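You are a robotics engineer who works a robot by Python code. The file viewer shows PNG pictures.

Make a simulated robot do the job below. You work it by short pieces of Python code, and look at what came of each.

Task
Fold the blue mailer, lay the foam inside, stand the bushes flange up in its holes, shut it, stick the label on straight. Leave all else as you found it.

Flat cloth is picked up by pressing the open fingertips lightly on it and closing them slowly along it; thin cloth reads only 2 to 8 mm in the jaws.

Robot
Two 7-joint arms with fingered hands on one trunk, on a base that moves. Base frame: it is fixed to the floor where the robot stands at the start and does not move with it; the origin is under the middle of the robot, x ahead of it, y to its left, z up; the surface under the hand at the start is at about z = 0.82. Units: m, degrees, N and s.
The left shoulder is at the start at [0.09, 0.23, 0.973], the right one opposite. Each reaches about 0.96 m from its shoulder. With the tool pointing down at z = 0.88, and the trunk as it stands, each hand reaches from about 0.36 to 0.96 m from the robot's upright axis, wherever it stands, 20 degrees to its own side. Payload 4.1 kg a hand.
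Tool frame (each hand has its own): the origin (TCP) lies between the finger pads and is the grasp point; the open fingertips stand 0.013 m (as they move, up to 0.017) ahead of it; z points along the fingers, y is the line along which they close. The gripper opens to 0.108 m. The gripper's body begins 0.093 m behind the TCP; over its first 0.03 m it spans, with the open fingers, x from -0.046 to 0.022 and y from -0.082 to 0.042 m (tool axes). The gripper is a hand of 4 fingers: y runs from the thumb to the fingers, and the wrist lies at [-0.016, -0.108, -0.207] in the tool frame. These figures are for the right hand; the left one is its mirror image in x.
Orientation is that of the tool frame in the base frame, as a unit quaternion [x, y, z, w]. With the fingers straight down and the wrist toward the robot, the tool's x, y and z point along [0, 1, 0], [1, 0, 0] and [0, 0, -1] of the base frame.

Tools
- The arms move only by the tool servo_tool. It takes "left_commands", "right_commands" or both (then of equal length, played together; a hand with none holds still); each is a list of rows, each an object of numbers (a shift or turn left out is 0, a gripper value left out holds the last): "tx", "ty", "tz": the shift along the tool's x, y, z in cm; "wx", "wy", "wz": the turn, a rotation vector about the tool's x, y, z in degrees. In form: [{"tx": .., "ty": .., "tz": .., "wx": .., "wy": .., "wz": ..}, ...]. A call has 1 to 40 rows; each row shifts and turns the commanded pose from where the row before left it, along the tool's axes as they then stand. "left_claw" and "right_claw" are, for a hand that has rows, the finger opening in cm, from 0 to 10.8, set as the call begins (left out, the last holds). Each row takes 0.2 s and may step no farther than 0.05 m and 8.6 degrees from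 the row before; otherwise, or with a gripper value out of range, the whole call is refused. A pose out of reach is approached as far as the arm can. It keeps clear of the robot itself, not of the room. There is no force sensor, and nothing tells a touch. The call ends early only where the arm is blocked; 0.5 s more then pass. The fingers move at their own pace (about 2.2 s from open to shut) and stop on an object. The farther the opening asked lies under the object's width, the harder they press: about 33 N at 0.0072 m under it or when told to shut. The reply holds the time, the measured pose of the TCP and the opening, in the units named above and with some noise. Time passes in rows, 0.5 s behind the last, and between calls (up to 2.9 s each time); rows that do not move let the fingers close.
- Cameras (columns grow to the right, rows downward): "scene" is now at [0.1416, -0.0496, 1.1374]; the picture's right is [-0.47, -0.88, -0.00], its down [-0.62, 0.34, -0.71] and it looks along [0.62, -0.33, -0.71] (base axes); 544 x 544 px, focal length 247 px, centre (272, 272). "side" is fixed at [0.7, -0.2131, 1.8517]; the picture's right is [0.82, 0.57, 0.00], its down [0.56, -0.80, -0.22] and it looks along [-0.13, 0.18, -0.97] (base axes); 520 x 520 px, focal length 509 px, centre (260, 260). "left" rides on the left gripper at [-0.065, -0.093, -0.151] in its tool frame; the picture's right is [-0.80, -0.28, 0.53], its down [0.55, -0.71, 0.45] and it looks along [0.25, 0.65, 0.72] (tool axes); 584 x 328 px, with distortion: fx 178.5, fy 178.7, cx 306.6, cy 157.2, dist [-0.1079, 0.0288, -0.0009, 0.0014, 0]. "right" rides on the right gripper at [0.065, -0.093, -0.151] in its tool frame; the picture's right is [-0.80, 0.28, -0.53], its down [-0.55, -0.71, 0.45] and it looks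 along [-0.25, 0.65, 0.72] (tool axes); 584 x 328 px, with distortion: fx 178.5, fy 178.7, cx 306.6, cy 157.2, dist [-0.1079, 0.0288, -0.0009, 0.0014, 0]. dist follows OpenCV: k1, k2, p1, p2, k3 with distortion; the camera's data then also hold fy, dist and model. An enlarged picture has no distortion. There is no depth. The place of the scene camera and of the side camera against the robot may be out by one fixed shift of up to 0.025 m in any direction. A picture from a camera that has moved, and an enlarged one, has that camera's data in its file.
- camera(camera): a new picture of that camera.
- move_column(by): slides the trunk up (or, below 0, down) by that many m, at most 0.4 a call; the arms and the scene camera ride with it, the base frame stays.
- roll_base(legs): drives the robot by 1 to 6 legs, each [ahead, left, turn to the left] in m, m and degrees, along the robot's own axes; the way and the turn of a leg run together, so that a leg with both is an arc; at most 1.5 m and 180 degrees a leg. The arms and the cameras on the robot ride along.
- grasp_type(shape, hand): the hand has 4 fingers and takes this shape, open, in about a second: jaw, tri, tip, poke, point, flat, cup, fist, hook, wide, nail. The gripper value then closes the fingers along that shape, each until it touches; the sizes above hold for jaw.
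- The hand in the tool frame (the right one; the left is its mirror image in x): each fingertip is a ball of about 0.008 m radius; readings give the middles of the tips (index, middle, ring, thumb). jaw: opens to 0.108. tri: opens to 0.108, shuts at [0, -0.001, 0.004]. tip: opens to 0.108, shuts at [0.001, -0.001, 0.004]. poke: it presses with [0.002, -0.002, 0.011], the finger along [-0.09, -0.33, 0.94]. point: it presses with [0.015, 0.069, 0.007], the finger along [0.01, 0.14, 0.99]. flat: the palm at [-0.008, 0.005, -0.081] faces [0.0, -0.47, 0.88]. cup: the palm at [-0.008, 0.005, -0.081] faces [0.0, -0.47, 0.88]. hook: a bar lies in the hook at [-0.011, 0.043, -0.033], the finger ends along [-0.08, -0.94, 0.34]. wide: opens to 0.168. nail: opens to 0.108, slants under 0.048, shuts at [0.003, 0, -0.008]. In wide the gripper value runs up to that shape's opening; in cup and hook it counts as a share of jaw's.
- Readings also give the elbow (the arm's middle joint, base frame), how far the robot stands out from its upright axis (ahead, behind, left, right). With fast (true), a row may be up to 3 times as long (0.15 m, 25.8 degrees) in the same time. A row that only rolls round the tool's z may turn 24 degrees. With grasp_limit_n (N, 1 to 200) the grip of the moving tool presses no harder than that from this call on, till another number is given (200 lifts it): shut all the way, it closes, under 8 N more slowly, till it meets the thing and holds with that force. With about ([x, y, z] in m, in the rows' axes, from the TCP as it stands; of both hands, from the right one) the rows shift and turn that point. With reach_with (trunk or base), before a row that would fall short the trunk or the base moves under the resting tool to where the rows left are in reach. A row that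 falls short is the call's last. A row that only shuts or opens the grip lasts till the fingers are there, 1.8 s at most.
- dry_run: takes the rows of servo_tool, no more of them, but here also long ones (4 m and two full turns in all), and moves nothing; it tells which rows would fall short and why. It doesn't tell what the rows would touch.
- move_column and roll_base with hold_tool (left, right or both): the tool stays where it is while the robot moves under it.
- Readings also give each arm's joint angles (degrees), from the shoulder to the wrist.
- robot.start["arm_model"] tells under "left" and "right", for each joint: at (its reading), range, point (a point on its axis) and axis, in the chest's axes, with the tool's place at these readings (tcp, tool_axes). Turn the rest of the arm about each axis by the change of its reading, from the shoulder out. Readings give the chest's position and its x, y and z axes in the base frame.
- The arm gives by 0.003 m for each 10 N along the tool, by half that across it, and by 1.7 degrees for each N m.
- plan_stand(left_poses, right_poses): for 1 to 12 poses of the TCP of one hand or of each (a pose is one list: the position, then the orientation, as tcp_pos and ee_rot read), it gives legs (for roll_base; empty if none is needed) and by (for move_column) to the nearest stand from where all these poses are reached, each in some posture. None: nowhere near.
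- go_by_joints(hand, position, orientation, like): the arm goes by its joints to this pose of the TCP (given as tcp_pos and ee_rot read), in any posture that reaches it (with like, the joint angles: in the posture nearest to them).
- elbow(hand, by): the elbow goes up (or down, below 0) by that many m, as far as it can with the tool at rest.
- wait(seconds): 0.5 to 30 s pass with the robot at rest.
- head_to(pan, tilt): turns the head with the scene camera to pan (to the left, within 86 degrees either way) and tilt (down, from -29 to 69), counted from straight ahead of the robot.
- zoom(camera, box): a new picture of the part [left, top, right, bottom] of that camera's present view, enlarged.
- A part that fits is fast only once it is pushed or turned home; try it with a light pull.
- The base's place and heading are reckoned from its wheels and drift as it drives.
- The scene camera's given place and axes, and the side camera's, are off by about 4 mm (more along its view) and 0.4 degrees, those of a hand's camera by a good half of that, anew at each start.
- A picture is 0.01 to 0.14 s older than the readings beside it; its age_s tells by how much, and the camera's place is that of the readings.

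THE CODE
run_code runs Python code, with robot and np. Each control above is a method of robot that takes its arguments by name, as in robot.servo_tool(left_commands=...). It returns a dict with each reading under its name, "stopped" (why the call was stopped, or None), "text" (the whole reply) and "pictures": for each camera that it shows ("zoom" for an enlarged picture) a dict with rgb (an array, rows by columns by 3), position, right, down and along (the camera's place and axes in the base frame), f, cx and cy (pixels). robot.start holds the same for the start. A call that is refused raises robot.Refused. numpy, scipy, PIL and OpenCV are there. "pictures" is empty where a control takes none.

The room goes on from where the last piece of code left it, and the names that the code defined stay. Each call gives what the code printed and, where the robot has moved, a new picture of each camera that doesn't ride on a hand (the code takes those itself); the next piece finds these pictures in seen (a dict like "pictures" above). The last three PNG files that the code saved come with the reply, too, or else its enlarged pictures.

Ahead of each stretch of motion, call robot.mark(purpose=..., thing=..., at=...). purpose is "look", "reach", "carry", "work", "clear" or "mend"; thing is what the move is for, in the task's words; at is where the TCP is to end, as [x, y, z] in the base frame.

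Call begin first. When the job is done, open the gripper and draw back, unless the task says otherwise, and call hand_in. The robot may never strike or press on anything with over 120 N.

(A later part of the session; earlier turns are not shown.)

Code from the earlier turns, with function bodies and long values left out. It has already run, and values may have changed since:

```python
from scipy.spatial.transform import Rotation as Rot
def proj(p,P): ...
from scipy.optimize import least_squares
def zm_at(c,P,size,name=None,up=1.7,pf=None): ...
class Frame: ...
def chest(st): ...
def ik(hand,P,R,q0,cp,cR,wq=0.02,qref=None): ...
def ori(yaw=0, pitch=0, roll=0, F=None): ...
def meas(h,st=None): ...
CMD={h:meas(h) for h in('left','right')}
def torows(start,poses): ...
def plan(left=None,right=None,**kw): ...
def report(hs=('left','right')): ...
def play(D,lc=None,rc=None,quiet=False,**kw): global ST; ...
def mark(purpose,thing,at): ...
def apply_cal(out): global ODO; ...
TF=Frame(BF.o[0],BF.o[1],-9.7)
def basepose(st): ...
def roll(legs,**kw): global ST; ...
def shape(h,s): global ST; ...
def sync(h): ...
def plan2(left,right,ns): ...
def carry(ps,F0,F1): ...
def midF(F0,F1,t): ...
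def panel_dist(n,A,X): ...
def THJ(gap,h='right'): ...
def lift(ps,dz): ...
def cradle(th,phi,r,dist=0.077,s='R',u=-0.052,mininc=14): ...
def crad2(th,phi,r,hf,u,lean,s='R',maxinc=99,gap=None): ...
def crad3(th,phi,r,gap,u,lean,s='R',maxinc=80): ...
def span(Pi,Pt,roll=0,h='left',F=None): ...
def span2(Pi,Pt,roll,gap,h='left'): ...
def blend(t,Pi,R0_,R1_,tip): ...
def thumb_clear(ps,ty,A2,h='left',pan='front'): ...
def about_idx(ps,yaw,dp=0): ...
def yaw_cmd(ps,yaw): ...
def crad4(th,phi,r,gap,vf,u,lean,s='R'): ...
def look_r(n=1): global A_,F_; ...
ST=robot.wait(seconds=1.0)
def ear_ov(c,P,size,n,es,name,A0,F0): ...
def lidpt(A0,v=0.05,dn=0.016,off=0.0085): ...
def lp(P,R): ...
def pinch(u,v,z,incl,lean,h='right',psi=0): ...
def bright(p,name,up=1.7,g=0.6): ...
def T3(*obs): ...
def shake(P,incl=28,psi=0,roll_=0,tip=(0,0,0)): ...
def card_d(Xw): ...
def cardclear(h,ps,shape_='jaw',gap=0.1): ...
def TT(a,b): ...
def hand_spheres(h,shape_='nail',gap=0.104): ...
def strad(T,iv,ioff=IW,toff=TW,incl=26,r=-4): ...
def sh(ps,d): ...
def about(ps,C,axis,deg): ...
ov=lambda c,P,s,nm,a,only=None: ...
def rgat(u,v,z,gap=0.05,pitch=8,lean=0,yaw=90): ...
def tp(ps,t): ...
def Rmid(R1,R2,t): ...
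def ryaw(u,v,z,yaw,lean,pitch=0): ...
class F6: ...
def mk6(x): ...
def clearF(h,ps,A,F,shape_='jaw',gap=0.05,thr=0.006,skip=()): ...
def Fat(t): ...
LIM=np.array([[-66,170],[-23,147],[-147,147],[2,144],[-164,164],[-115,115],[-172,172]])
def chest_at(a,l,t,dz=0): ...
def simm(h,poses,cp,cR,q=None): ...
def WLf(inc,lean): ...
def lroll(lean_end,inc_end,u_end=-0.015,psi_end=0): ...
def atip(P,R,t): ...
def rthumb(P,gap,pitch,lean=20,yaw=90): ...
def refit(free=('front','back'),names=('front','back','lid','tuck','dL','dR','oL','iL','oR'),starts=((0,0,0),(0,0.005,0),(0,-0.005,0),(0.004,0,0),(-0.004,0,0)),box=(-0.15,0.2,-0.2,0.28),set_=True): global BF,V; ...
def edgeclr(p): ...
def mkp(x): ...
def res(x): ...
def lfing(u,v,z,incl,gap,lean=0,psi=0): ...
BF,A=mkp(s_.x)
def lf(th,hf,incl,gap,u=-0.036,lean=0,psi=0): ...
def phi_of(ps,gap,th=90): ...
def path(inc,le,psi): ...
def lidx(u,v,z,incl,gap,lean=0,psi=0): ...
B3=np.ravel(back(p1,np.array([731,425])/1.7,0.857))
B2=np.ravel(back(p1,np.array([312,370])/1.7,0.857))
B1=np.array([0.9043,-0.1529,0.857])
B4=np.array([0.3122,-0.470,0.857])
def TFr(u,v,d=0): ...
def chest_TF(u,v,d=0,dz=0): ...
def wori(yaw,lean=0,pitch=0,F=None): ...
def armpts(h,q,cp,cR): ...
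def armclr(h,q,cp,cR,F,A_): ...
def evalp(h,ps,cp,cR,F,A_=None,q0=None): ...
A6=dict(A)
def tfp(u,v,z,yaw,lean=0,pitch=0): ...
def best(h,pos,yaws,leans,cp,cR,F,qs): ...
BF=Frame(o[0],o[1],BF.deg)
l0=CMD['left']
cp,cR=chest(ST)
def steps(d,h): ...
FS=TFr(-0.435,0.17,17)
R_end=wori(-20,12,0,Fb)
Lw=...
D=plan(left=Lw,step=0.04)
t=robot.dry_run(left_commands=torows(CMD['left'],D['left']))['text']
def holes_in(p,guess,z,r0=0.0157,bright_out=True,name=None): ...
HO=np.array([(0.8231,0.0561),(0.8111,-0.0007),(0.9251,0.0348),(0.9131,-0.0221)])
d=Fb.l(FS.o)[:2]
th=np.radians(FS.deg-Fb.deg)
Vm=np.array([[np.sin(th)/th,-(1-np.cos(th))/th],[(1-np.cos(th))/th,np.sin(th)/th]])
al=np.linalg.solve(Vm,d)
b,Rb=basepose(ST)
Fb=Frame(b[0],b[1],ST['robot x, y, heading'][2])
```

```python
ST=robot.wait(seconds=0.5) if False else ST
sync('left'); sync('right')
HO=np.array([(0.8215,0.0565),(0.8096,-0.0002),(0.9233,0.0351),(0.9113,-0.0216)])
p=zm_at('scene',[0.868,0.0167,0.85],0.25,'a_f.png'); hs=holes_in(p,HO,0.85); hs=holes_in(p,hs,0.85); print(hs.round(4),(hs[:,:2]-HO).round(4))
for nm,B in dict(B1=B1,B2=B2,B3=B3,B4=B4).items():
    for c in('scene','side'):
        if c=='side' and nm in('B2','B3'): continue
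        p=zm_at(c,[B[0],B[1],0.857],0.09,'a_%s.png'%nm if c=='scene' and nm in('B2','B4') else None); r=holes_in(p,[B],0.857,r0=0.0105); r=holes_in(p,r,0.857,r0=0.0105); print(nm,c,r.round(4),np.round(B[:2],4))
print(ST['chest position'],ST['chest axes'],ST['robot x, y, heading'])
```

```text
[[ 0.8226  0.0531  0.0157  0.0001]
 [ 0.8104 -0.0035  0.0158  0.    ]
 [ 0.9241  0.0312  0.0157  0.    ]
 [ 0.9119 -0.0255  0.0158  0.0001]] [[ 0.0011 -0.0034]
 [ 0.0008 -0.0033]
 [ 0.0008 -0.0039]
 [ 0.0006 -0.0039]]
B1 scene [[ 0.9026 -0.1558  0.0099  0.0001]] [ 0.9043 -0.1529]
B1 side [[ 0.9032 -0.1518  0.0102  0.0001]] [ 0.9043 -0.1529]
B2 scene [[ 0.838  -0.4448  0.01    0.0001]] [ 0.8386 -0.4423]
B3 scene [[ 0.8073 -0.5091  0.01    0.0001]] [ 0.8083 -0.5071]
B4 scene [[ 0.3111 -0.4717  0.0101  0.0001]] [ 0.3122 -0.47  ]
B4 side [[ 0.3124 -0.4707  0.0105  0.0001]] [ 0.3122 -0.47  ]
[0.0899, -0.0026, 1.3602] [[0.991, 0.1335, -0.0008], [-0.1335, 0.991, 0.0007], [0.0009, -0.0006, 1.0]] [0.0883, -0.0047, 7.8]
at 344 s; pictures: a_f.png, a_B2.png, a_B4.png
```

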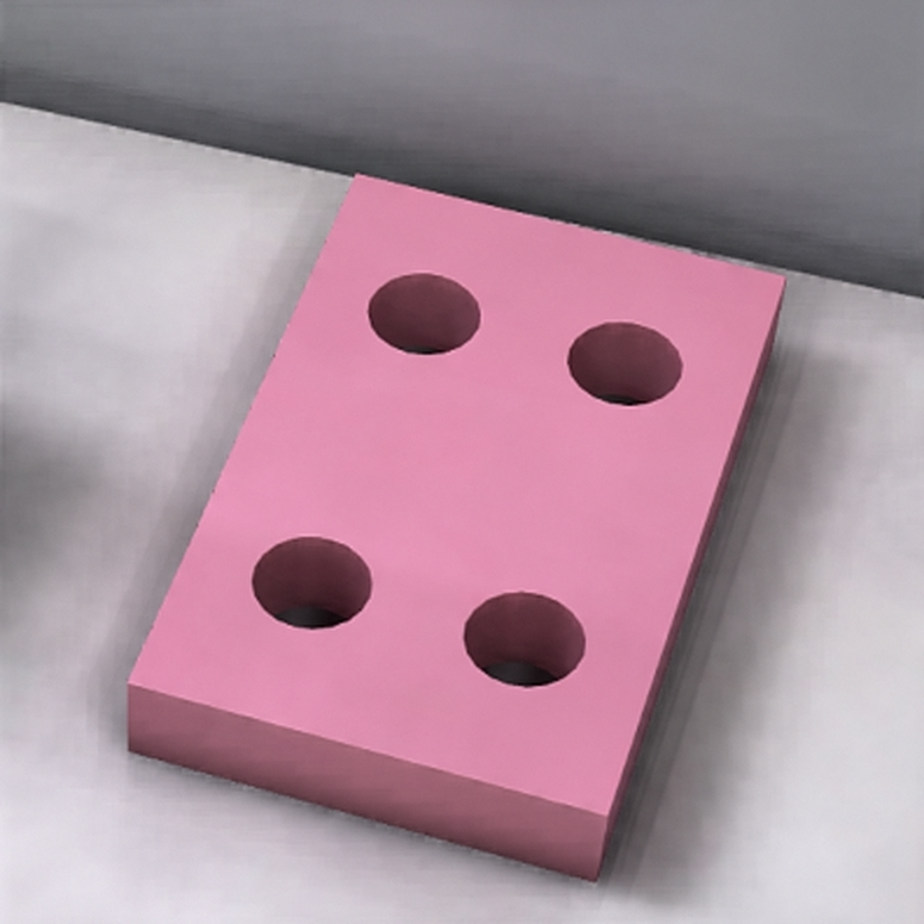

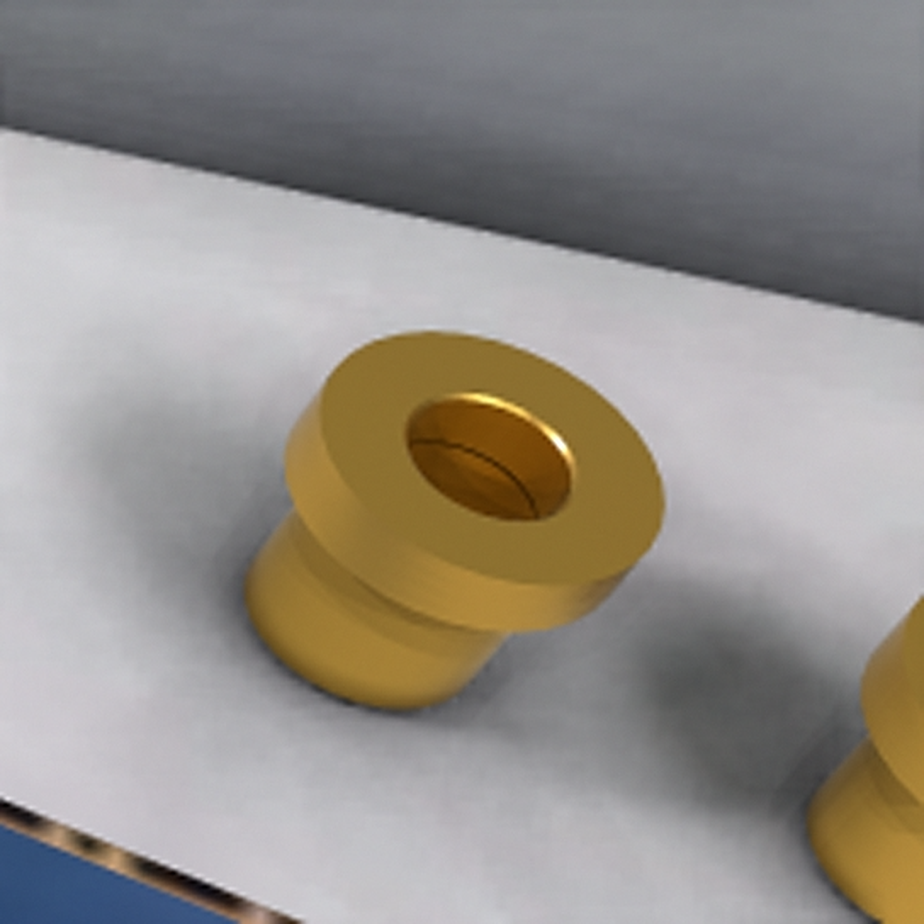

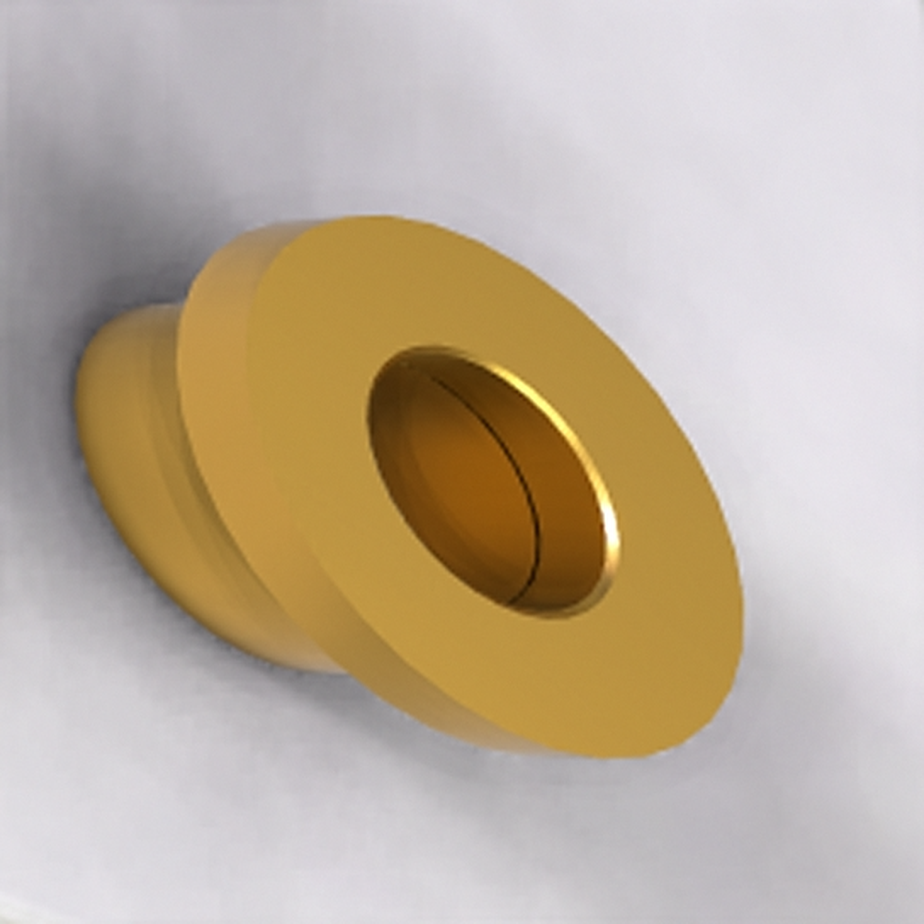

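```python
Sx=np.array([*HO,(0.9032,-0.1518),(0.3124,-0.4707),(0.3124,-0.4707)]); Cx=np.array([*hs[:,:2],(0.9026,-0.1558),(0.3111,-0.4717),(0.3111,-0.4717)])
def rigid2(S,C):
    s0,c0=S.mean(0),C.mean(0); H=(S-s0).T@(C-c0); a=np.arctan2(H[0,1]-H[1,0],H[0,0]+H[1,1]); R=Rot.from_euler('z',a).as_matrix(); t=np.array([*c0,0])-R@np.array([*s0,0]); return R,t,np.degrees(a)
Rz,tz,dg=rigid2(Sx,Cx); print(dg,tz,((Sx@Rz[:2,:2].T+tz[:2]-Cx)*1000).round(1))
ODO=(Rz@ODO[0],Rz@ODO[1]+tz)
def mvF(F,R,t,dg): o=R@F.o+t; return Frame(o[0],o[1],F.deg+dg)
BF=mvF(BF,Rz,tz,dg); TF=mvF(TF,Rz,tz,dg)
HO=hs[:,:2].copy(); BU={'B1':(0.9026,-0.1558),'B2':(0.838,-0.4448),'B3':(0.8073,-0.5091),'B4':(0.3111,-0.4717)}
mark('reach','foam',[*HO.mean(0),0.842])
shape('right','tip')
for k,v in hand_spheres('right','tip',0.09).items(): print(k,v.round(3).tolist())
_=zm_at('scene',meas('right')[0]+[0,0,0.04],0.25,'a_h.png')
```

```text
-0.26463067041503013 [0.0007 0.0004 0.    ] [[-0.2 -0.1]
 [-0.1 -0. ]
 [ 0.1  0. ]
 [-0.   0. ]
 [ 0.6  0.2]
 [-0.2 -0.1]
 [-0.2 -0.1]]
None tip 0.1012 [[0.0009, 0.061, 0.0035], [-0.0108, -0.0045, -0.0474], [-0.0272, -0.0094, -0.0562], [-0.0073, -0.0596, 0.0016]]
index [[0.0, 0.053, 0.004, 0.008], [0.0, 0.054, -0.007, 0.008], [0.0, 0.056, -0.018, 0.008], [0.0, 0.056, -0.018, 0.009], [0.0, 0.054, -0.03, 0.009], [0.0, 0.052, -0.043, 0.009], [0.0, 0.052, -0.043, 0.009], [0.003, 0.045, -0.057, 0.009], [0.005, 0.037, -0.071, 0.009], [0.008, 0.03, -0.085, 0.009]]
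thumb [[-0.005, -0.053, 0.003, 0.008], [-0.005, -0.054, -0.01, 0.008], [-0.005, -0.056, -0.023, 0.008], [-0.005, -0.056, -0.023, 0.011], [-0.003, -0.054, -0.035, 0.011], [-0.002, -0.051, -0.046, 0.011], [0.0, -0.048, -0.058, 0.011], [0.0, -0.048, -0.058, 0.015], [0.002, -0.046, -0.074, 0.015], [0.003, -0.043, -0.089, 0.015], [0.005, -0.04, -0.105, 0.015]]
curled [[-0.009, 0.034, -0.038, 0.008], [-0.009, 0.024, -0.037, 0.008], [-0.009, 0.014, -0.036, 0.008], [-0.009, 0.004, -0.035, 0.008], [-0.009, 0.034, -0.038, 0.009], [-0.01, 0.033, -0.054, 0.009], [-0.011, 0.032, -0.069, 0.009], [-0.012, 0.03, -0.085, 0.009], [-0.009, 0.004, -0.035, 0.008], [-0.009, -0.005, -0.052, 0.008], [-0.028, 0.034, -0.046, 0.008], [-0.028, 0.024, -0.045, 0.008], [-0.028, 0.014, -0.044, 0.008], [-0.028, 0.004, -0.043, 0.008], [-0.028, 0.034, -0.046, 0.009], [-0.029, 0.033, -0.059, 0.009], [-0.03, 0.032, -0.072, 0.009], [-0.031, 0.03, -0.085, 0.009], [-0.028, 0.004, -0.043, 0.008], [-0.028, -0.005, -0.06, 0.008]]
palm [[0.005, 0.02, -0.096, 0.018], [0.004, 0.0, -0.109, 0.018], [0.003, -0.02, -0.122, 0.018], [0.002, -0.04, -0.135, 0.018], [0.001, -0.06, -0.148, 0.018], [-0.012, 0.02, -0.096, 0.018], [-0.012, 0.0, -0.109, 0.018], [-0.012, -0.02, -0.122, 0.018], [-0.012, -0.04, -0.135, 0.018], [-0.013, -0.06, -0.148, 0.018], [-0.03, 0.02, -0.096, 0.018], [-0.029, 0.0, -0.109, 0.018], [-0.028, -0.02, -0.122, 0.018], [-0.028, -0.04, -0.135, 0.018], [-0.027, -0.06, -0.148, 0.018]]
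wrist [[-0.016, -0.075, -0.163, 0.036], [-0.016, -0.108, -0.207, 0.052]]
cam [[0.068, -0.099, -0.158, 0.02], [0.04, -0.09, -0.165, 0.012]]
at 345 s; pictures: scene, side, a_h.png
```

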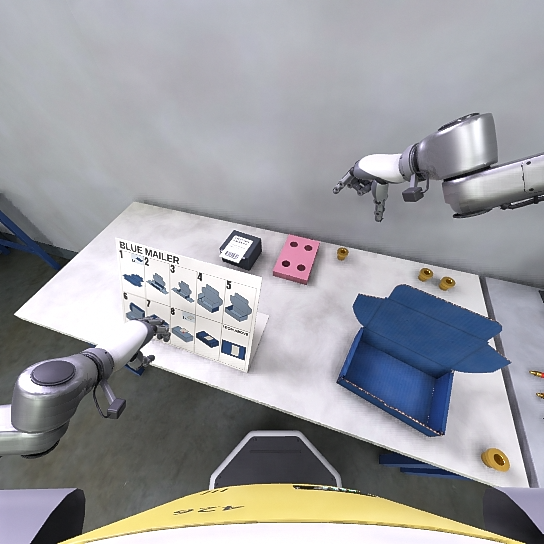

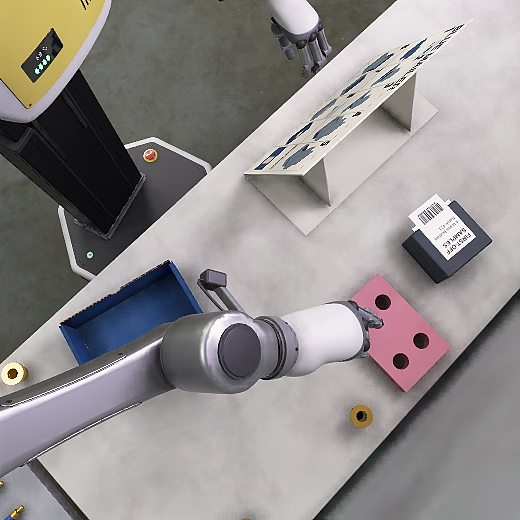

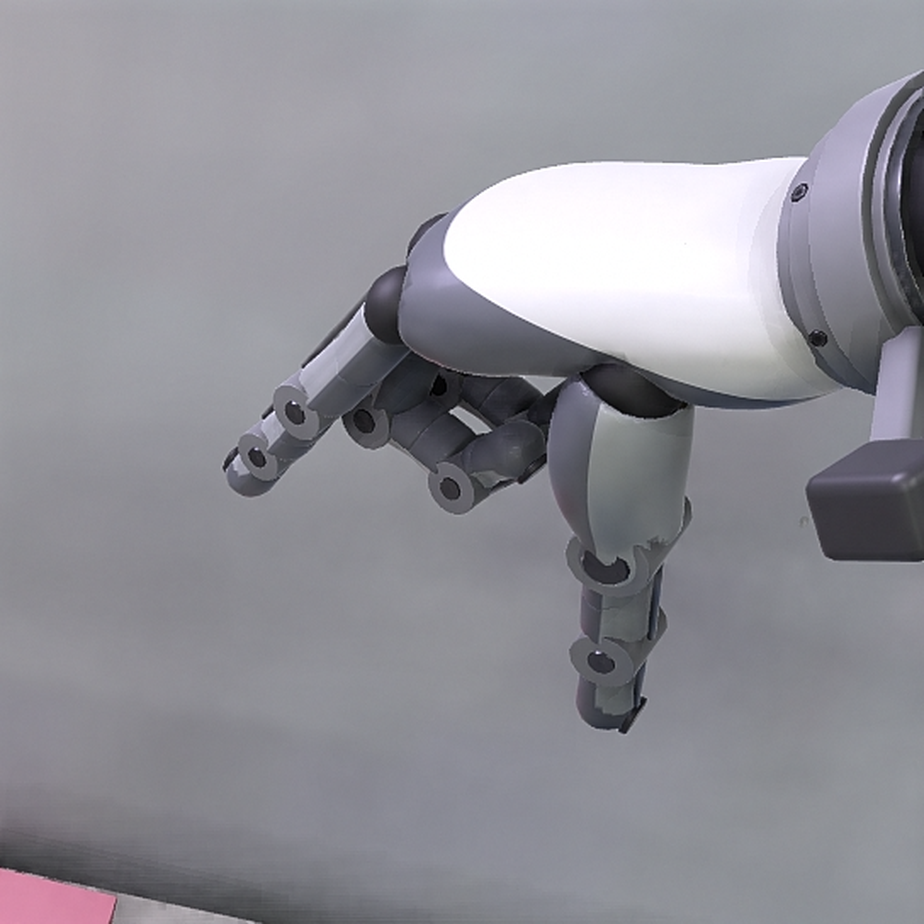

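```python
WF=Frame(0,0,0)
def armpath(h,d,F=None,A_=None):
    cp,cR=chest(ST); q=np.array(ST[h+'_joint angles']); cc=[];mg=[];E=0
    for P,R in d:
        q,e1,e2=ik(h,P,R,q,cp,cR); cc.append(armclr(h,q,cp,cR,F or BF,A_ or A6)); m=np.minimum(q-LIM[:,0],LIM[:,1]-q); mg.append((round(m.min()),int(m.argmin()+1))); E=max(E,e1)
    cc=np.array(cc); return dict(card=int(cc[:,0].min()),lid=int(cc[:,1].min()),margin=min(mg),err=round(E,1),q=q.round(0).tolist(),steps=steps(d,h),n=len(d))
def handpath(h,d,shape_,gap,thr=0.01,A_=None,skip=()):
    c=[(i,clearF(h,p,A_ or A6,BF,shape_,gap,thr,skip)) for i,p in enumerate(d)]; return [x for x in c if x[1]],min(cardclear(h,p,shape_,gap) for p in d)
def dry(D):
    import contextlib
    t=robot.dry_run(**{h+'_commands':torows(CMD[h],d[:40]) for h,d in D.items()})['text']; return t.split('\n')[0] if t.startswith('every') else t[:700]
A6=dict(A); A6.update(tuck=0,dR=0,dL=0)
dg_=HO[3]-HO[0]; yawF=np.degrees(np.arctan2(dg_[1],dg_[0]))-3.9; RF=ori(yawF); MID=np.array([-0.003,0.0005,0.0026])
cF=np.array([*(HO[0]+HO[3])/2,0.85])
gF=lambda dz:(cF+[0,0,dz]-RF@MID,RF)
r0=CMD['right']
Rw=[((r0[0]*0.3+gF(0)[0]*0.7)*[1,1,0]+[0,0,0.85+0.17],Rmid(r0[1],RF,0.68)),gF(0.04)]
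D=plan(right=Rw); print(armpath('right',D['right']),handpath('right',D['right'],'tip',0.1,0.02),dry(D))
```

```text
{'card': 117, 'lid': 107, 'margin': (22, 3), 'err': np.float64(0.0), 'q': [76.0, 11.0, -109.0, 50.0, 64.0, -70.0, 125.0], 'steps': (np.float64(0.0311), np.float64(6.4)), 'n': 16} ([], 135) every row is in reach
at 345 s; pictures: scene, side
```

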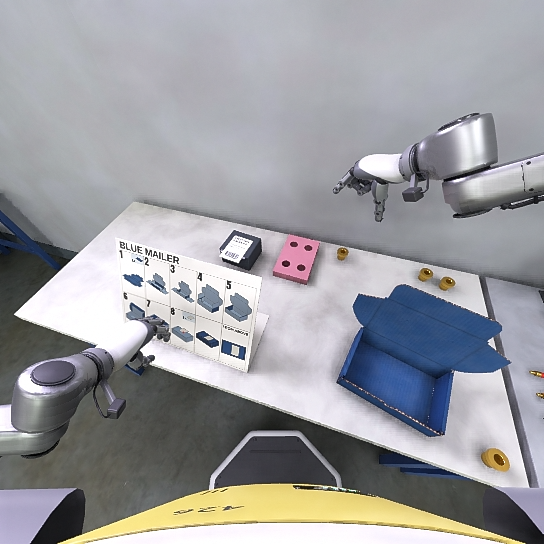

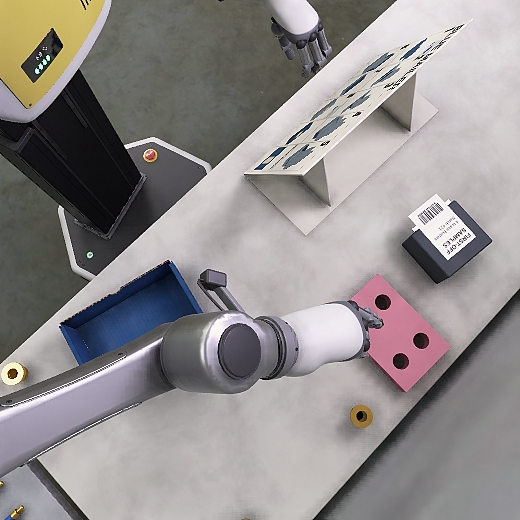

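```python
mark('reach','foam',gF(-0.012)[0])
play(D,rc=10.0); print(ST['right_fingertips'])
p=zm_at('right',cF,0.2,'a_r.png'); r=holes_in(p,HO,0.85); print(r.round(4),(r[:,:2]-HO).round(4))
p=zm_at('scene',cF+[0,0,0.02],0.22,'a_s.png'); r=holes_in(p,HO,0.85); print(r.round(4),(r[:,:2]-HO).round(4))
P,R=meas('right'); T=np.array(ST['right_fingertips'])@R.T+P; print(T[[0,3]].round(4),HO[[3,0]].round(4))
```

```text
t 349.6 rows 16
right BF [0.2652 0.4259 0.0699] err mm [ 4.6  1.6 -2.7] deg [-0.  -0.3  0.1] gap 0.0988 tip q [75.7, 10.2, -109.2, 48.4, 63.4, -69.8, 124.2] elbow [0.04 0.17 0.44]
[[-0.0003, 0.0588, 0.004], [-0.0094, -0.0037, -0.0514], [-0.0275, -0.0075, -0.0599], [-0.0067, -0.0575, 0.003]]
[[ 0.8202  0.0539  0.0156  0.0001]
 [ 0.8066 -0.0029  0.0147  0.0002]
 [ 0.9218  0.0318  0.0156  0.0001]
 [ 0.9096 -0.0251  0.0157  0.0002]] [[-0.0024  0.0007]
 [-0.0038  0.0006]
 [-0.0022  0.0006]
 [-0.0023  0.0004]]
[[ 0.8227  0.0532  0.0158  0.0001]
 [ 0.8104 -0.0035  0.0158  0.0001]
 [ 0.9262  0.0321  0.014   0.0003]
 [ 0.912  -0.0255  0.0159  0.0001]] [[0.0001 0.    ]
 [0.0001 0.    ]
 [0.0021 0.0009]
 [0.0001 0.    ]]
[[ 0.915  -0.0261  0.8859]
 [ 0.8287  0.0521  0.8869]] [[ 0.9119 -0.0255]
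 [ 0.8226  0.0531]]
at 350 s; pictures: scene, side, a_r.png, a_s.png
```

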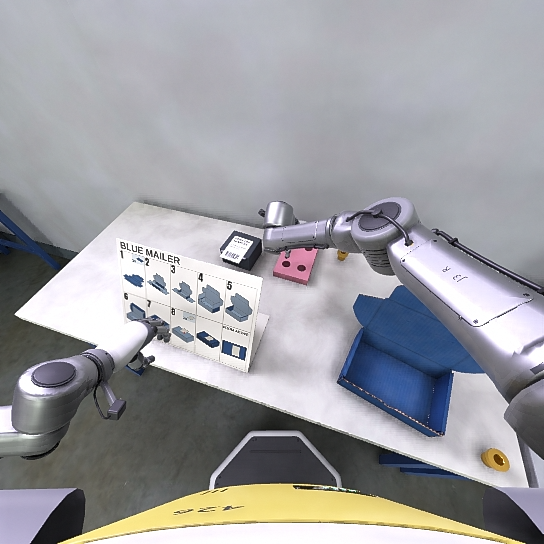

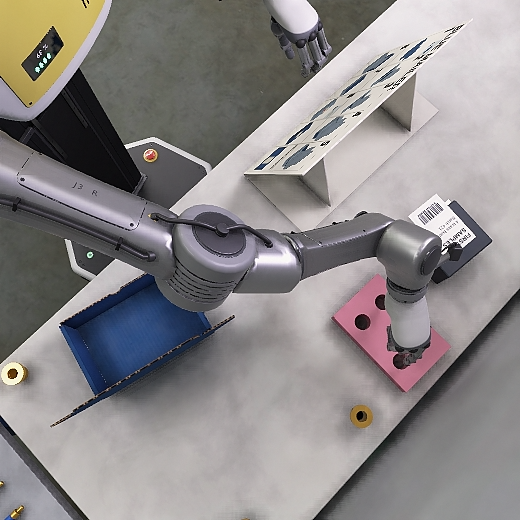

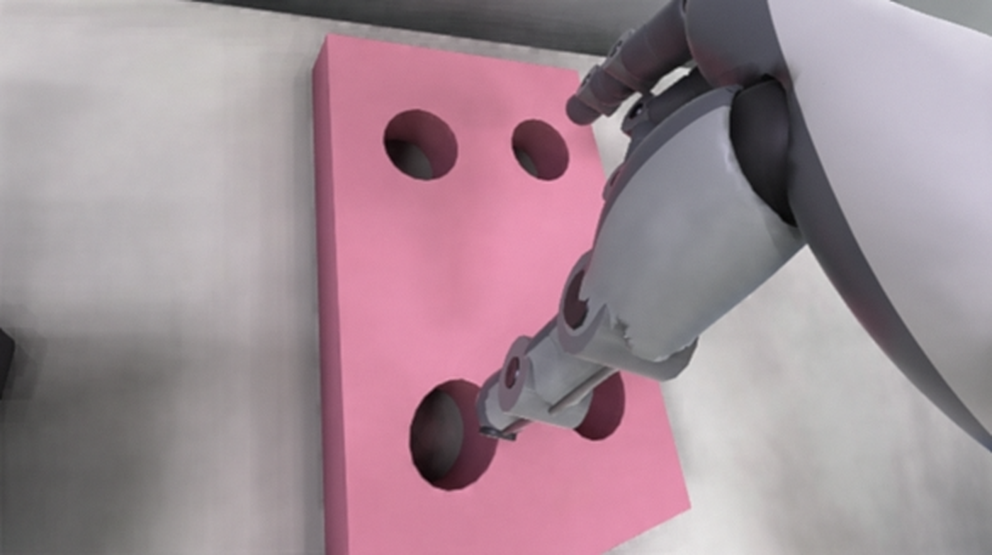

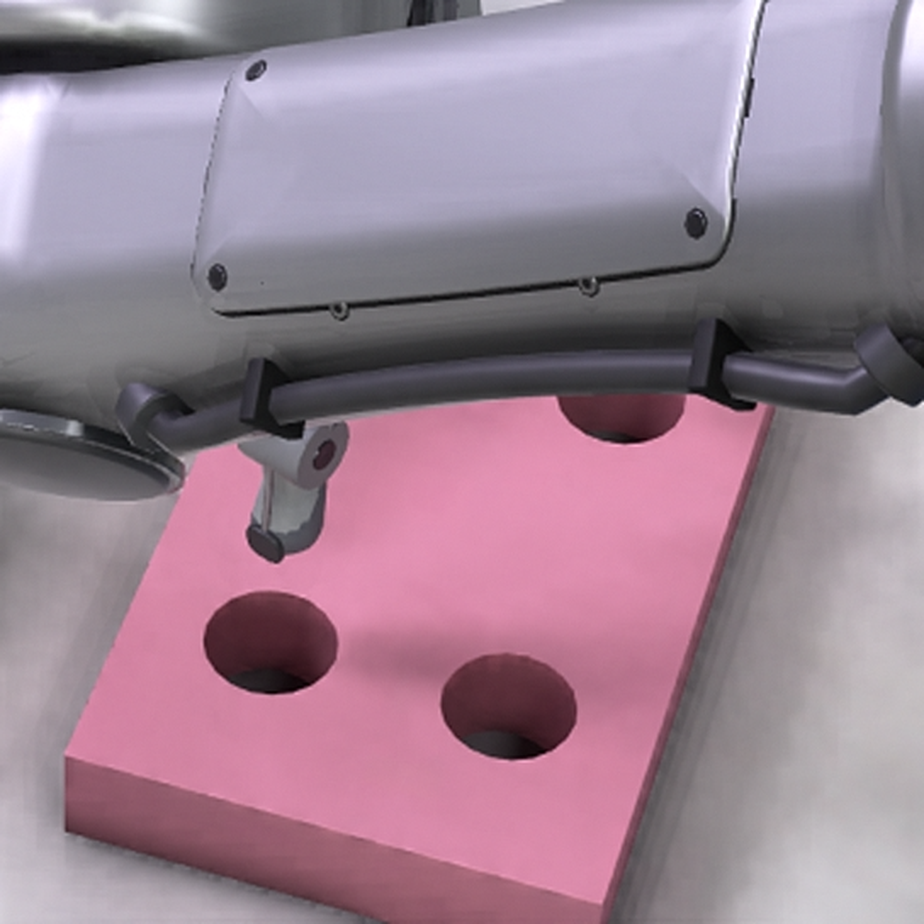

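```python
sync('right')
ft=np.array(ST['right_fingertips']); MID=(ft[0]+ft[3])/2; dl=ft[0]-ft[3]; off=np.degrees(np.arctan2(dl[0],dl[1])); print(MID,off)
RF=ori(np.degrees(np.arctan2(dg_[1],dg_[0]))-off); cF=np.array([*((HO[0]+HO[3])/2+[-0.0013,0.0003]),0.85])
D=plan2(None,[gF(0.018),gF(-0.012)],[2,3]); play(D)
P,R=meas('right'); T=np.array(ST['right_fingertips'])@R.T+P; print(T[[0,3]].round(4),HO[[3,0]].round(4))
p=zm_at('right',cF,0.2,'a_r.png')
```

```text
[-0.0035  0.0006  0.0035] 3.1498151890617443
t 352.0 rows 5
right BF [0.2587 0.423  0.0209] err mm [-0.6 -1.5 -0.6] deg [ 0.3 -0.   0.2] gap 0.0988 tip q [70.2, 4.7, -110.1, 37.5, 62.2, -65.1, 121.0] elbow [0.01 0.18 0.39]
[[ 0.9084 -0.0257  0.8366]
 [ 0.8212  0.0516  0.8382]] [[ 0.9119 -0.0255]
 [ 0.8226  0.0531]]
at 352 s; pictures: scene, side, a_r.png
```

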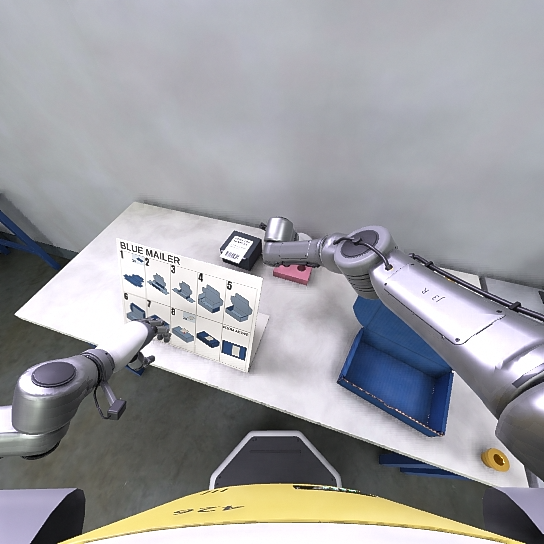

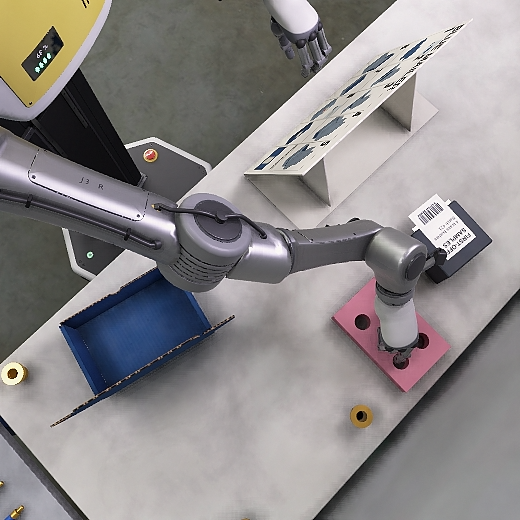

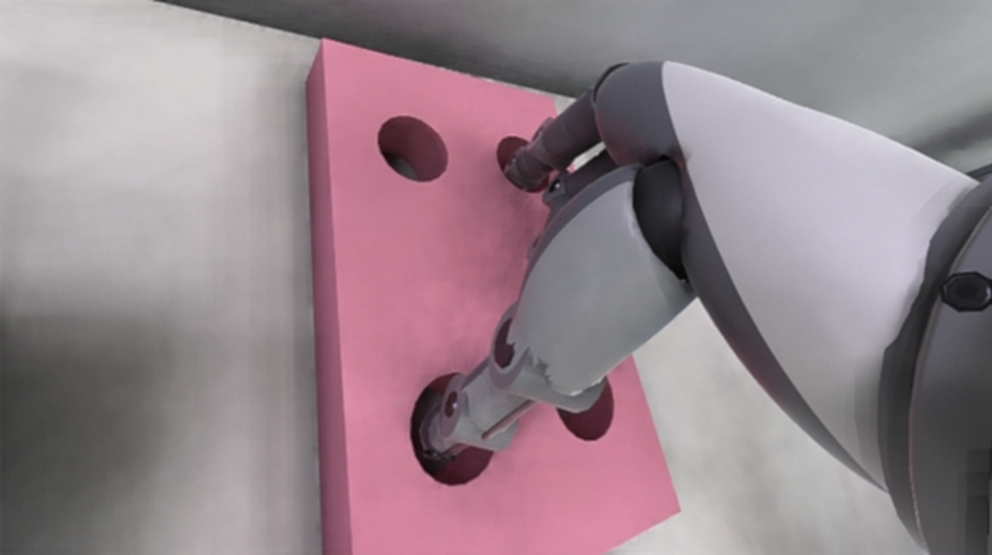

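```python
play({'right':[CMD['right']]},rc=7.6,grasp_limit_n=8); print(ST['right_fingertips'])
if ST['right_finger_gap']>0.08:
    mark('carry','foam',BF.w([0.003,0,0.025]))
    g0=CMD['right']; D=plan2(None,[lift(g0,0.008),lift(g0,0.05)],[1,3]); play(D); print(ST['right_fingertips'])
p=zm_at('right',cF+[0,0,0.05],0.2,'a_r.png'); p2=zm_at('side',cF+[0,0,0.05],0.26,'a_s.png')
```

```text
t 353.3 rows 1
right BF [0.2586 0.4232 0.0209] err mm [-0.6 -1.3 -0.6] deg [ 0.3 -0.   0.1] gap 0.0813 tip q [70.2, 4.7, -110.1, 37.4, 62.2, -65.1, 120.9] elbow [0.01 0.18 0.39]
[[0.0, 0.0474, 0.0048], [-0.0095, -0.0044, -0.0575], [-0.0273, -0.0072, -0.0653], [-0.0051, -0.048, 0.0028]]
t 354.7 rows 4
right BF [0.2579 0.4207 0.0701] err mm [-1.4 -3.9 -1.4] deg [-0.   0.1  0.1] gap 0.0796 tip q [76.2, 12.6, -108.8, 53.9, 61.8, -70.6, 126.6] elbow [0.05 0.16 0.44]
[[0.0008, 0.046, 0.005], [-0.0106, -0.0028, -0.0639], [-0.0262, -0.0045, -0.0708], [-0.0051, -0.048, 0.0028]]
at 355 s; pictures: scene, side, a_r.png, a_s.png
```

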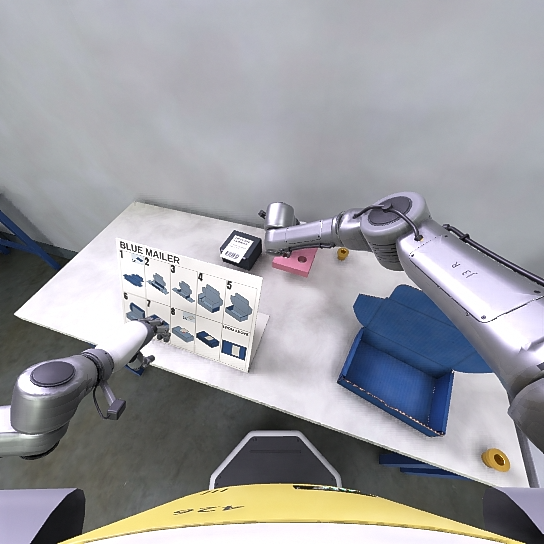

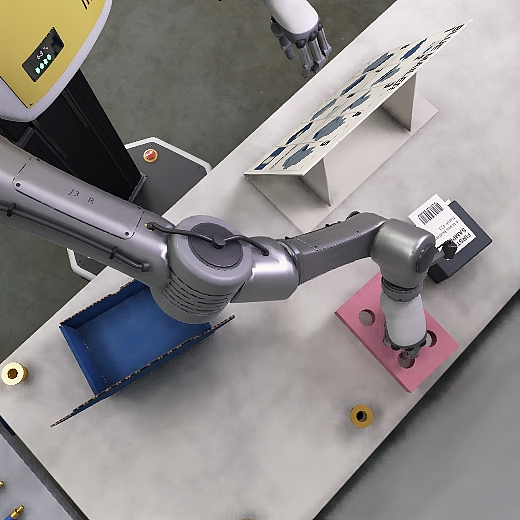

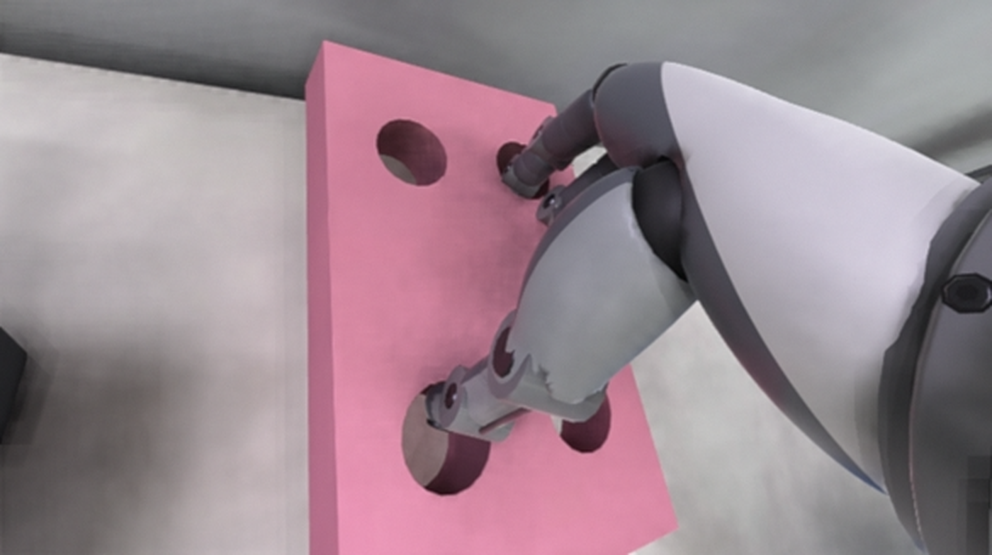

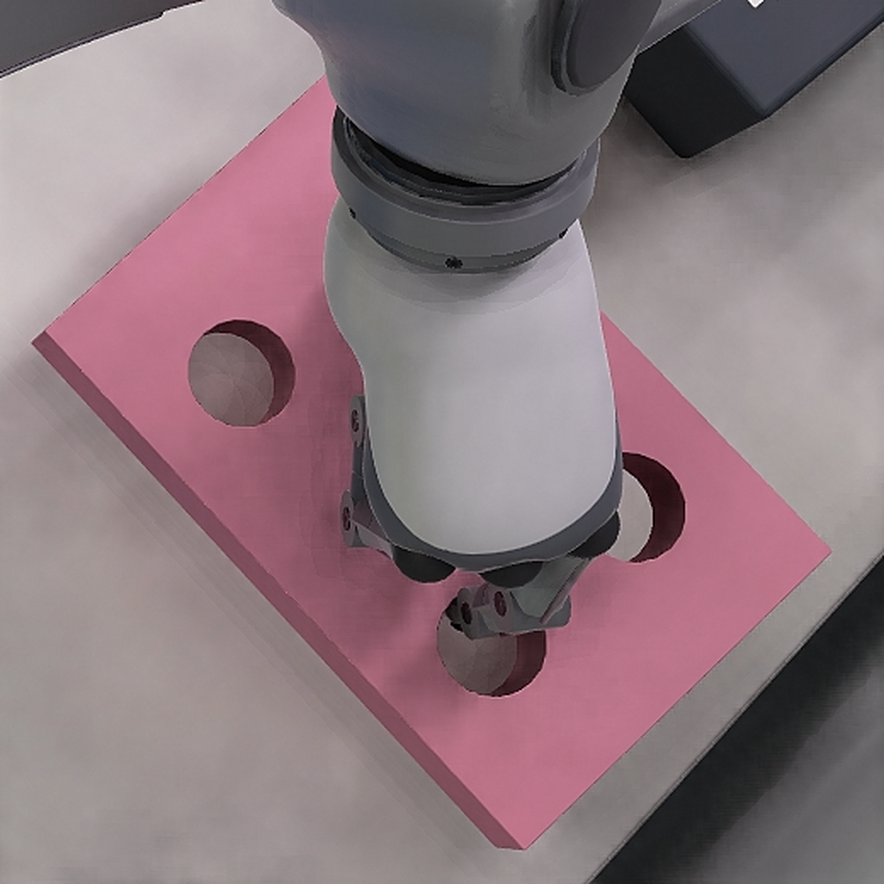

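```python
Lf,Sf=0.0995,0.0635
obs=[(p,(324,41),(Lf,Sf,0)),(p,(555,104),(Lf,-Sf,0)),(p,(678,527),(-Lf,-Sf,0)),(p,(306,83),(Lf,Sf,-0.029)),(p,(411.5,152),(0.052,0.029,0)),(p,(445,438),(-0.052,0.029,0))]
obs2=[(p2,(47,331),(-Lf,-Sf,0)),(p2,(32,343),(-Lf,-Sf,-0.029)),(p2,(525,848),(Lf,-Sf,0)),(p2,(831,549),(Lf,Sf,0)),(p2,(242,373),(-0.052,-0.029,0)),(p2,(492,642),(0.052,-0.029,0))]
def fit6(obs,x0):
    def f(x):
        R=Rot.from_rotvec(x[3:]).as_matrix(); return np.concatenate([(proj(pp,x[:3]+R@np.array(X))[0]-np.array(uv)/1.7)*((x[:3]-pp['position'])@pp['along'])/pp['f']*1000 for pp,uv,X in obs])
    s=least_squares(f,x0,x_scale=[1e-3]*3+[1e-2]*3); return s.x,s.fun
x0=[*cF[:2],0.9,0,0,np.radians(-12)]
for o in(obs,obs2,obs+obs2):
    x,r=fit6(o,x0); print(x[:3].round(4),np.degrees(x[3:]).round(1),r.round(1))
x,r=fit6(obs,x0); P,R=meas('right'); Rf=Rot.from_rotvec(x[3:]).as_matrix()
FIN=(R.T@(x[:3]-P),R.T@Rf); print(FIN[0].round(4),FIN[1].round(3))
```

```text
[0.8636 0.0167 0.8993] [ -0.8  -0.8 -13.5] [-0.5 -0.1 -0.  -0.4 -0.4  0.6  0.   0.4  0.2  0.   0.5 -0.5]
[0.8646 0.0144 0.9002] [  0.2   0.3 -13.4] [-0.1  0.1  0.1 -0.2  0.1  0.1 -0.1  0.2 -0.   0.1  0.1 -0.3]
[0.8643 0.0154 0.8982] [ -0.9  -0.7 -13.5] [ 0.3  0.4 -0.1 -0.3 -0.8 -1.   0.8  0.8  0.6 -0.   0.9 -2.1 -0.2 -0.7  0.1 -0.3  0.5 -0.9 -0.3 -0.6 -0.2 -0.7  0.1 -1.4]
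[ 0.0008 -0.0029 -0.0092] [[ 0.516  0.856  0.004]
 [ 0.856 -0.516 -0.019]
 [-0.014  0.013 -1.   ]]
at 355 s; pictures: none, as the robot has not moved
```

```python
x,r=fit6(obs+obs2,x0); Rf=Rot.from_euler('z',np.degrees(x[5]),degrees=True).as_matrix(); x[2]=0.8995
FIN=(R.T@(x[:3]-P),R.T@Rf); print(FIN[0].round(4))
def fpose(Pw,deg):
    Rt=Rot.from_euler('z',deg,degrees=True).as_matrix()@FIN[1].T; return (np.array(Pw)-Rt@FIN[0],Rt)
fpts=np.array([(a,b,c) for a in np.linspace(-Lf,Lf,11) for b in np.linspace(-Sf,Sf,7) for c in(0,-0.029)])
def foamclr(ps):
    X=(fpts@FIN[1].T+FIN[0])@ps[1].T+ps[0]; Xb=BF.l(X); d={n:panel_dist(n,A6,Xb).min() for n in('lid','tuck','dL','dR','front','back','oL','iL','iR','sL','sR')}; n=min(d,key=d.get); return n,round(d[n]*1000),round(card_d(X).min()*1000)
sync('right')
d0=-13.5; d1=BF.deg+90
Rw=[fpose(TF.w([0.25,0.27,0.2]),d0+0.12*(d1-d0)),fpose(TF.w([0.05,0.18,0.275]),d0+0.45*(d1-d0)),fpose(BF.w([-0.035,0.05,0.21]),d0+0.88*(d1-d0)),fpose(BF.w([-0.002,0,0.122]),d1)]
D=plan(right=Rw,step=0.03); print(armpath('right',D['right']),handpath('right',D['right'],'tip',0.08,0.03)); print([foamclr(p_) for p_ in D['right']]); print(dry(D))
```

```text
[ 0.0003 -0.0015 -0.0094]
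{'card': 119, 'lid': 65, 'margin': (2, 3), 'err': np.float64(51.1), 'q': [66.0, 85.0, -142.0, 131.0, -46.0, -39.0, 122.0], 'steps': (np.float64(0.0345), np.float64(5.4)), 'n': 24} ([], 121)
[('dL', 187, 247), ('dL', 166, 222), ('dL', 147, 195), ('dL', 127, 169), ('dL', 107, 145), ('dL', 87, 123), ('dL', 64, 103), ('dL', 43, 90), ('dL', 36, 88), ('dL', 41, 92), ('dL', 47, 94), ('dL', 52, 93), ('dL', 54, 91), ('dL', 54, 87), ('dL', 49, 87), ('dL', 42, 107), ('dL', 36, 132), ('dL', 34, 160), ('dL', 41, 185), ('dL', 42, 206), ('dL', 38, 223), ('dL', 32, 238), ('lid', 24, 254), ('lid', 19, 261)]
right hand would fall short: row 13, 14, 15, 16, 17, 18, 19, 20, 21 (row 13: joint 3, 4 at its end (1 is at the shoulder); short by 0.009 m and 1.0 degrees; another posture of the arm reaches the last pose; with reach_with the robot looks for a place from which the rows are in reach)
right fingertips at the last pose, as now bent (base frame): [[0.498, -0.238, 0.93], [0.464, -0.275, 0.999], [0.473, -0.289, 1.006], [0.425, -0.297, 0.932]]
at 355 s; pictures: scene, side
```

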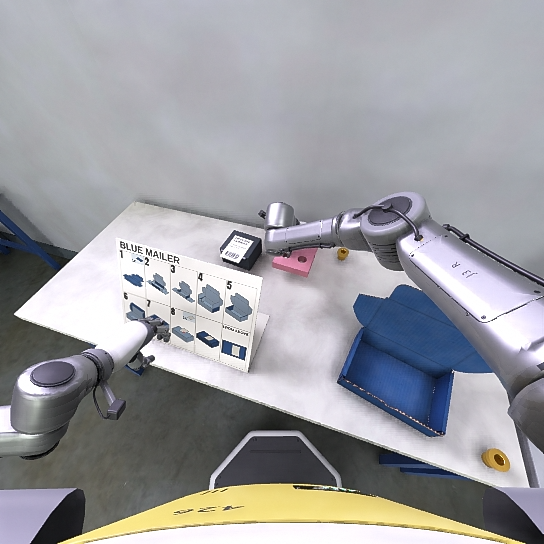

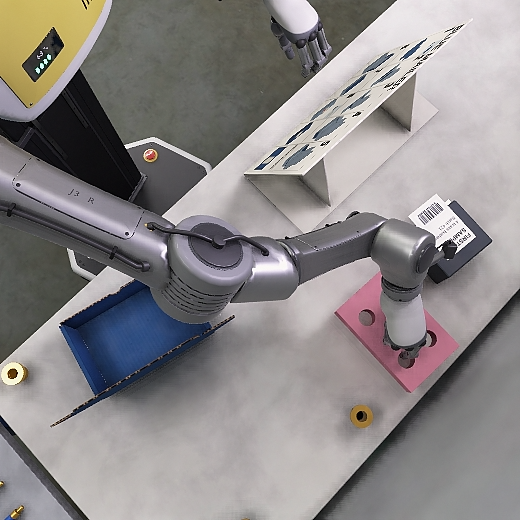

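```python
def trial(W,verbose=True):
    Rw=[fpose(Pw,d0+f*(d1-d0)) for Pw,f in W]
    D=plan(right=Rw,step=0.03); fc=[foamclr(p_) for p_ in D['right']]
    print(armpath('right',D['right']),handpath('right',D['right'],'tip',0.08,0.025),min(f[1] for f in fc[:-3]),min(f[2] for f in fc)); return D
for z1,vv in((0.13,0.235),(0.16,0.235),(0.19,0.225)):
    D=trial([(TF.w([0.23,0.28,z1-0.01]),0.0),(TF.w([0.09,vv,z1]),0.05),(TF.w([-0.015,0.14,z1]),0.5),(BF.w([-0.03,0.06,0.135]),0.92),(BF.w([-0.002,0,0.122]),1)])
    print(dry(D))
```

```text
{'card': 20, 'lid': 48, 'margin': (2, 2), 'err': np.float64(21.2), 'q': [-2.0, -21.0, 36.0, 142.0, 20.0, -113.0, -58.0], 'steps': (np.float64(0.031), np.float64(6.4)), 'n': 23} ([], 0) 20 61
right hand would fall short: row 18, 19, 20, 21, 22, 23 (row 18: joint 4 at its end (1 is at the shoulder); short by 0.014 m and 5.0 degrees; another posture of the arm reaches the last pose; with reach_with the robot looks for a place from which the rows are in reach)
right fingertips at the last pose, as now bent (base frame): [[0.498, -0.238, 0.93], [0.464, -0.275, 0.999], [0.473, -0.29, 1.006], [0.425, -0.297, 0.932]]
{'card': 38, 'lid': 37, 'margin': (2, 2), 'err': np.float64(21.4), 'q': [-2.0, -21.0, 36.0, 142.0, 20.0, -113.0, -58.0], 'steps': (np.float64(0.0312), np.float64(6.2)), 'n': 24} ([], 22) 20 54
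right hand would fall short: row 18, 19, 20, 21, 22, 23, 24 (row 18: joint 4 at its end (1 is at the shoulder); short by 0.006 m and 2.0 degrees; another posture of the arm reaches the last pose; with reach_with the robot looks for a place from which the rows are in reach)
right fingertips at the last pose, as now bent (base frame): [[0.498, -0.238, 0.93], [0.464, -0.275, 0.999], [0.473, -0.289, 1.005], [0.424, -0.297, 0.932]]
{'card': 60, 'lid': 19, 'margin': (2, 2), 'err': np.float64(21.8), 'q': [-2.0, -21.0, 36.0, 142.0, 20.0, -113.0, -58.0], 'steps': (np.float64(0.034), np.float64(6.4)), 'n': 24} ([], 54) 20 55
right hand would fall short: row 14, 15, 16, 17, 23, 24 (row 14: joint 4, 6 at its end (1 is at the shoulder); short by 0.004 m and 1.0 degrees; another posture of the arm reaches the last pose; with reach_with the robot looks for a place from which the rows are in reach)
right fingertips at the last pose, as now bent (base frame): [[0.498, -0.238, 0.93], [0.465, -0.275, 0.999], [0.474, -0.29, 1.005], [0.425, -0.297, 0.932]]
at 355 s; pictures: scene, side
```

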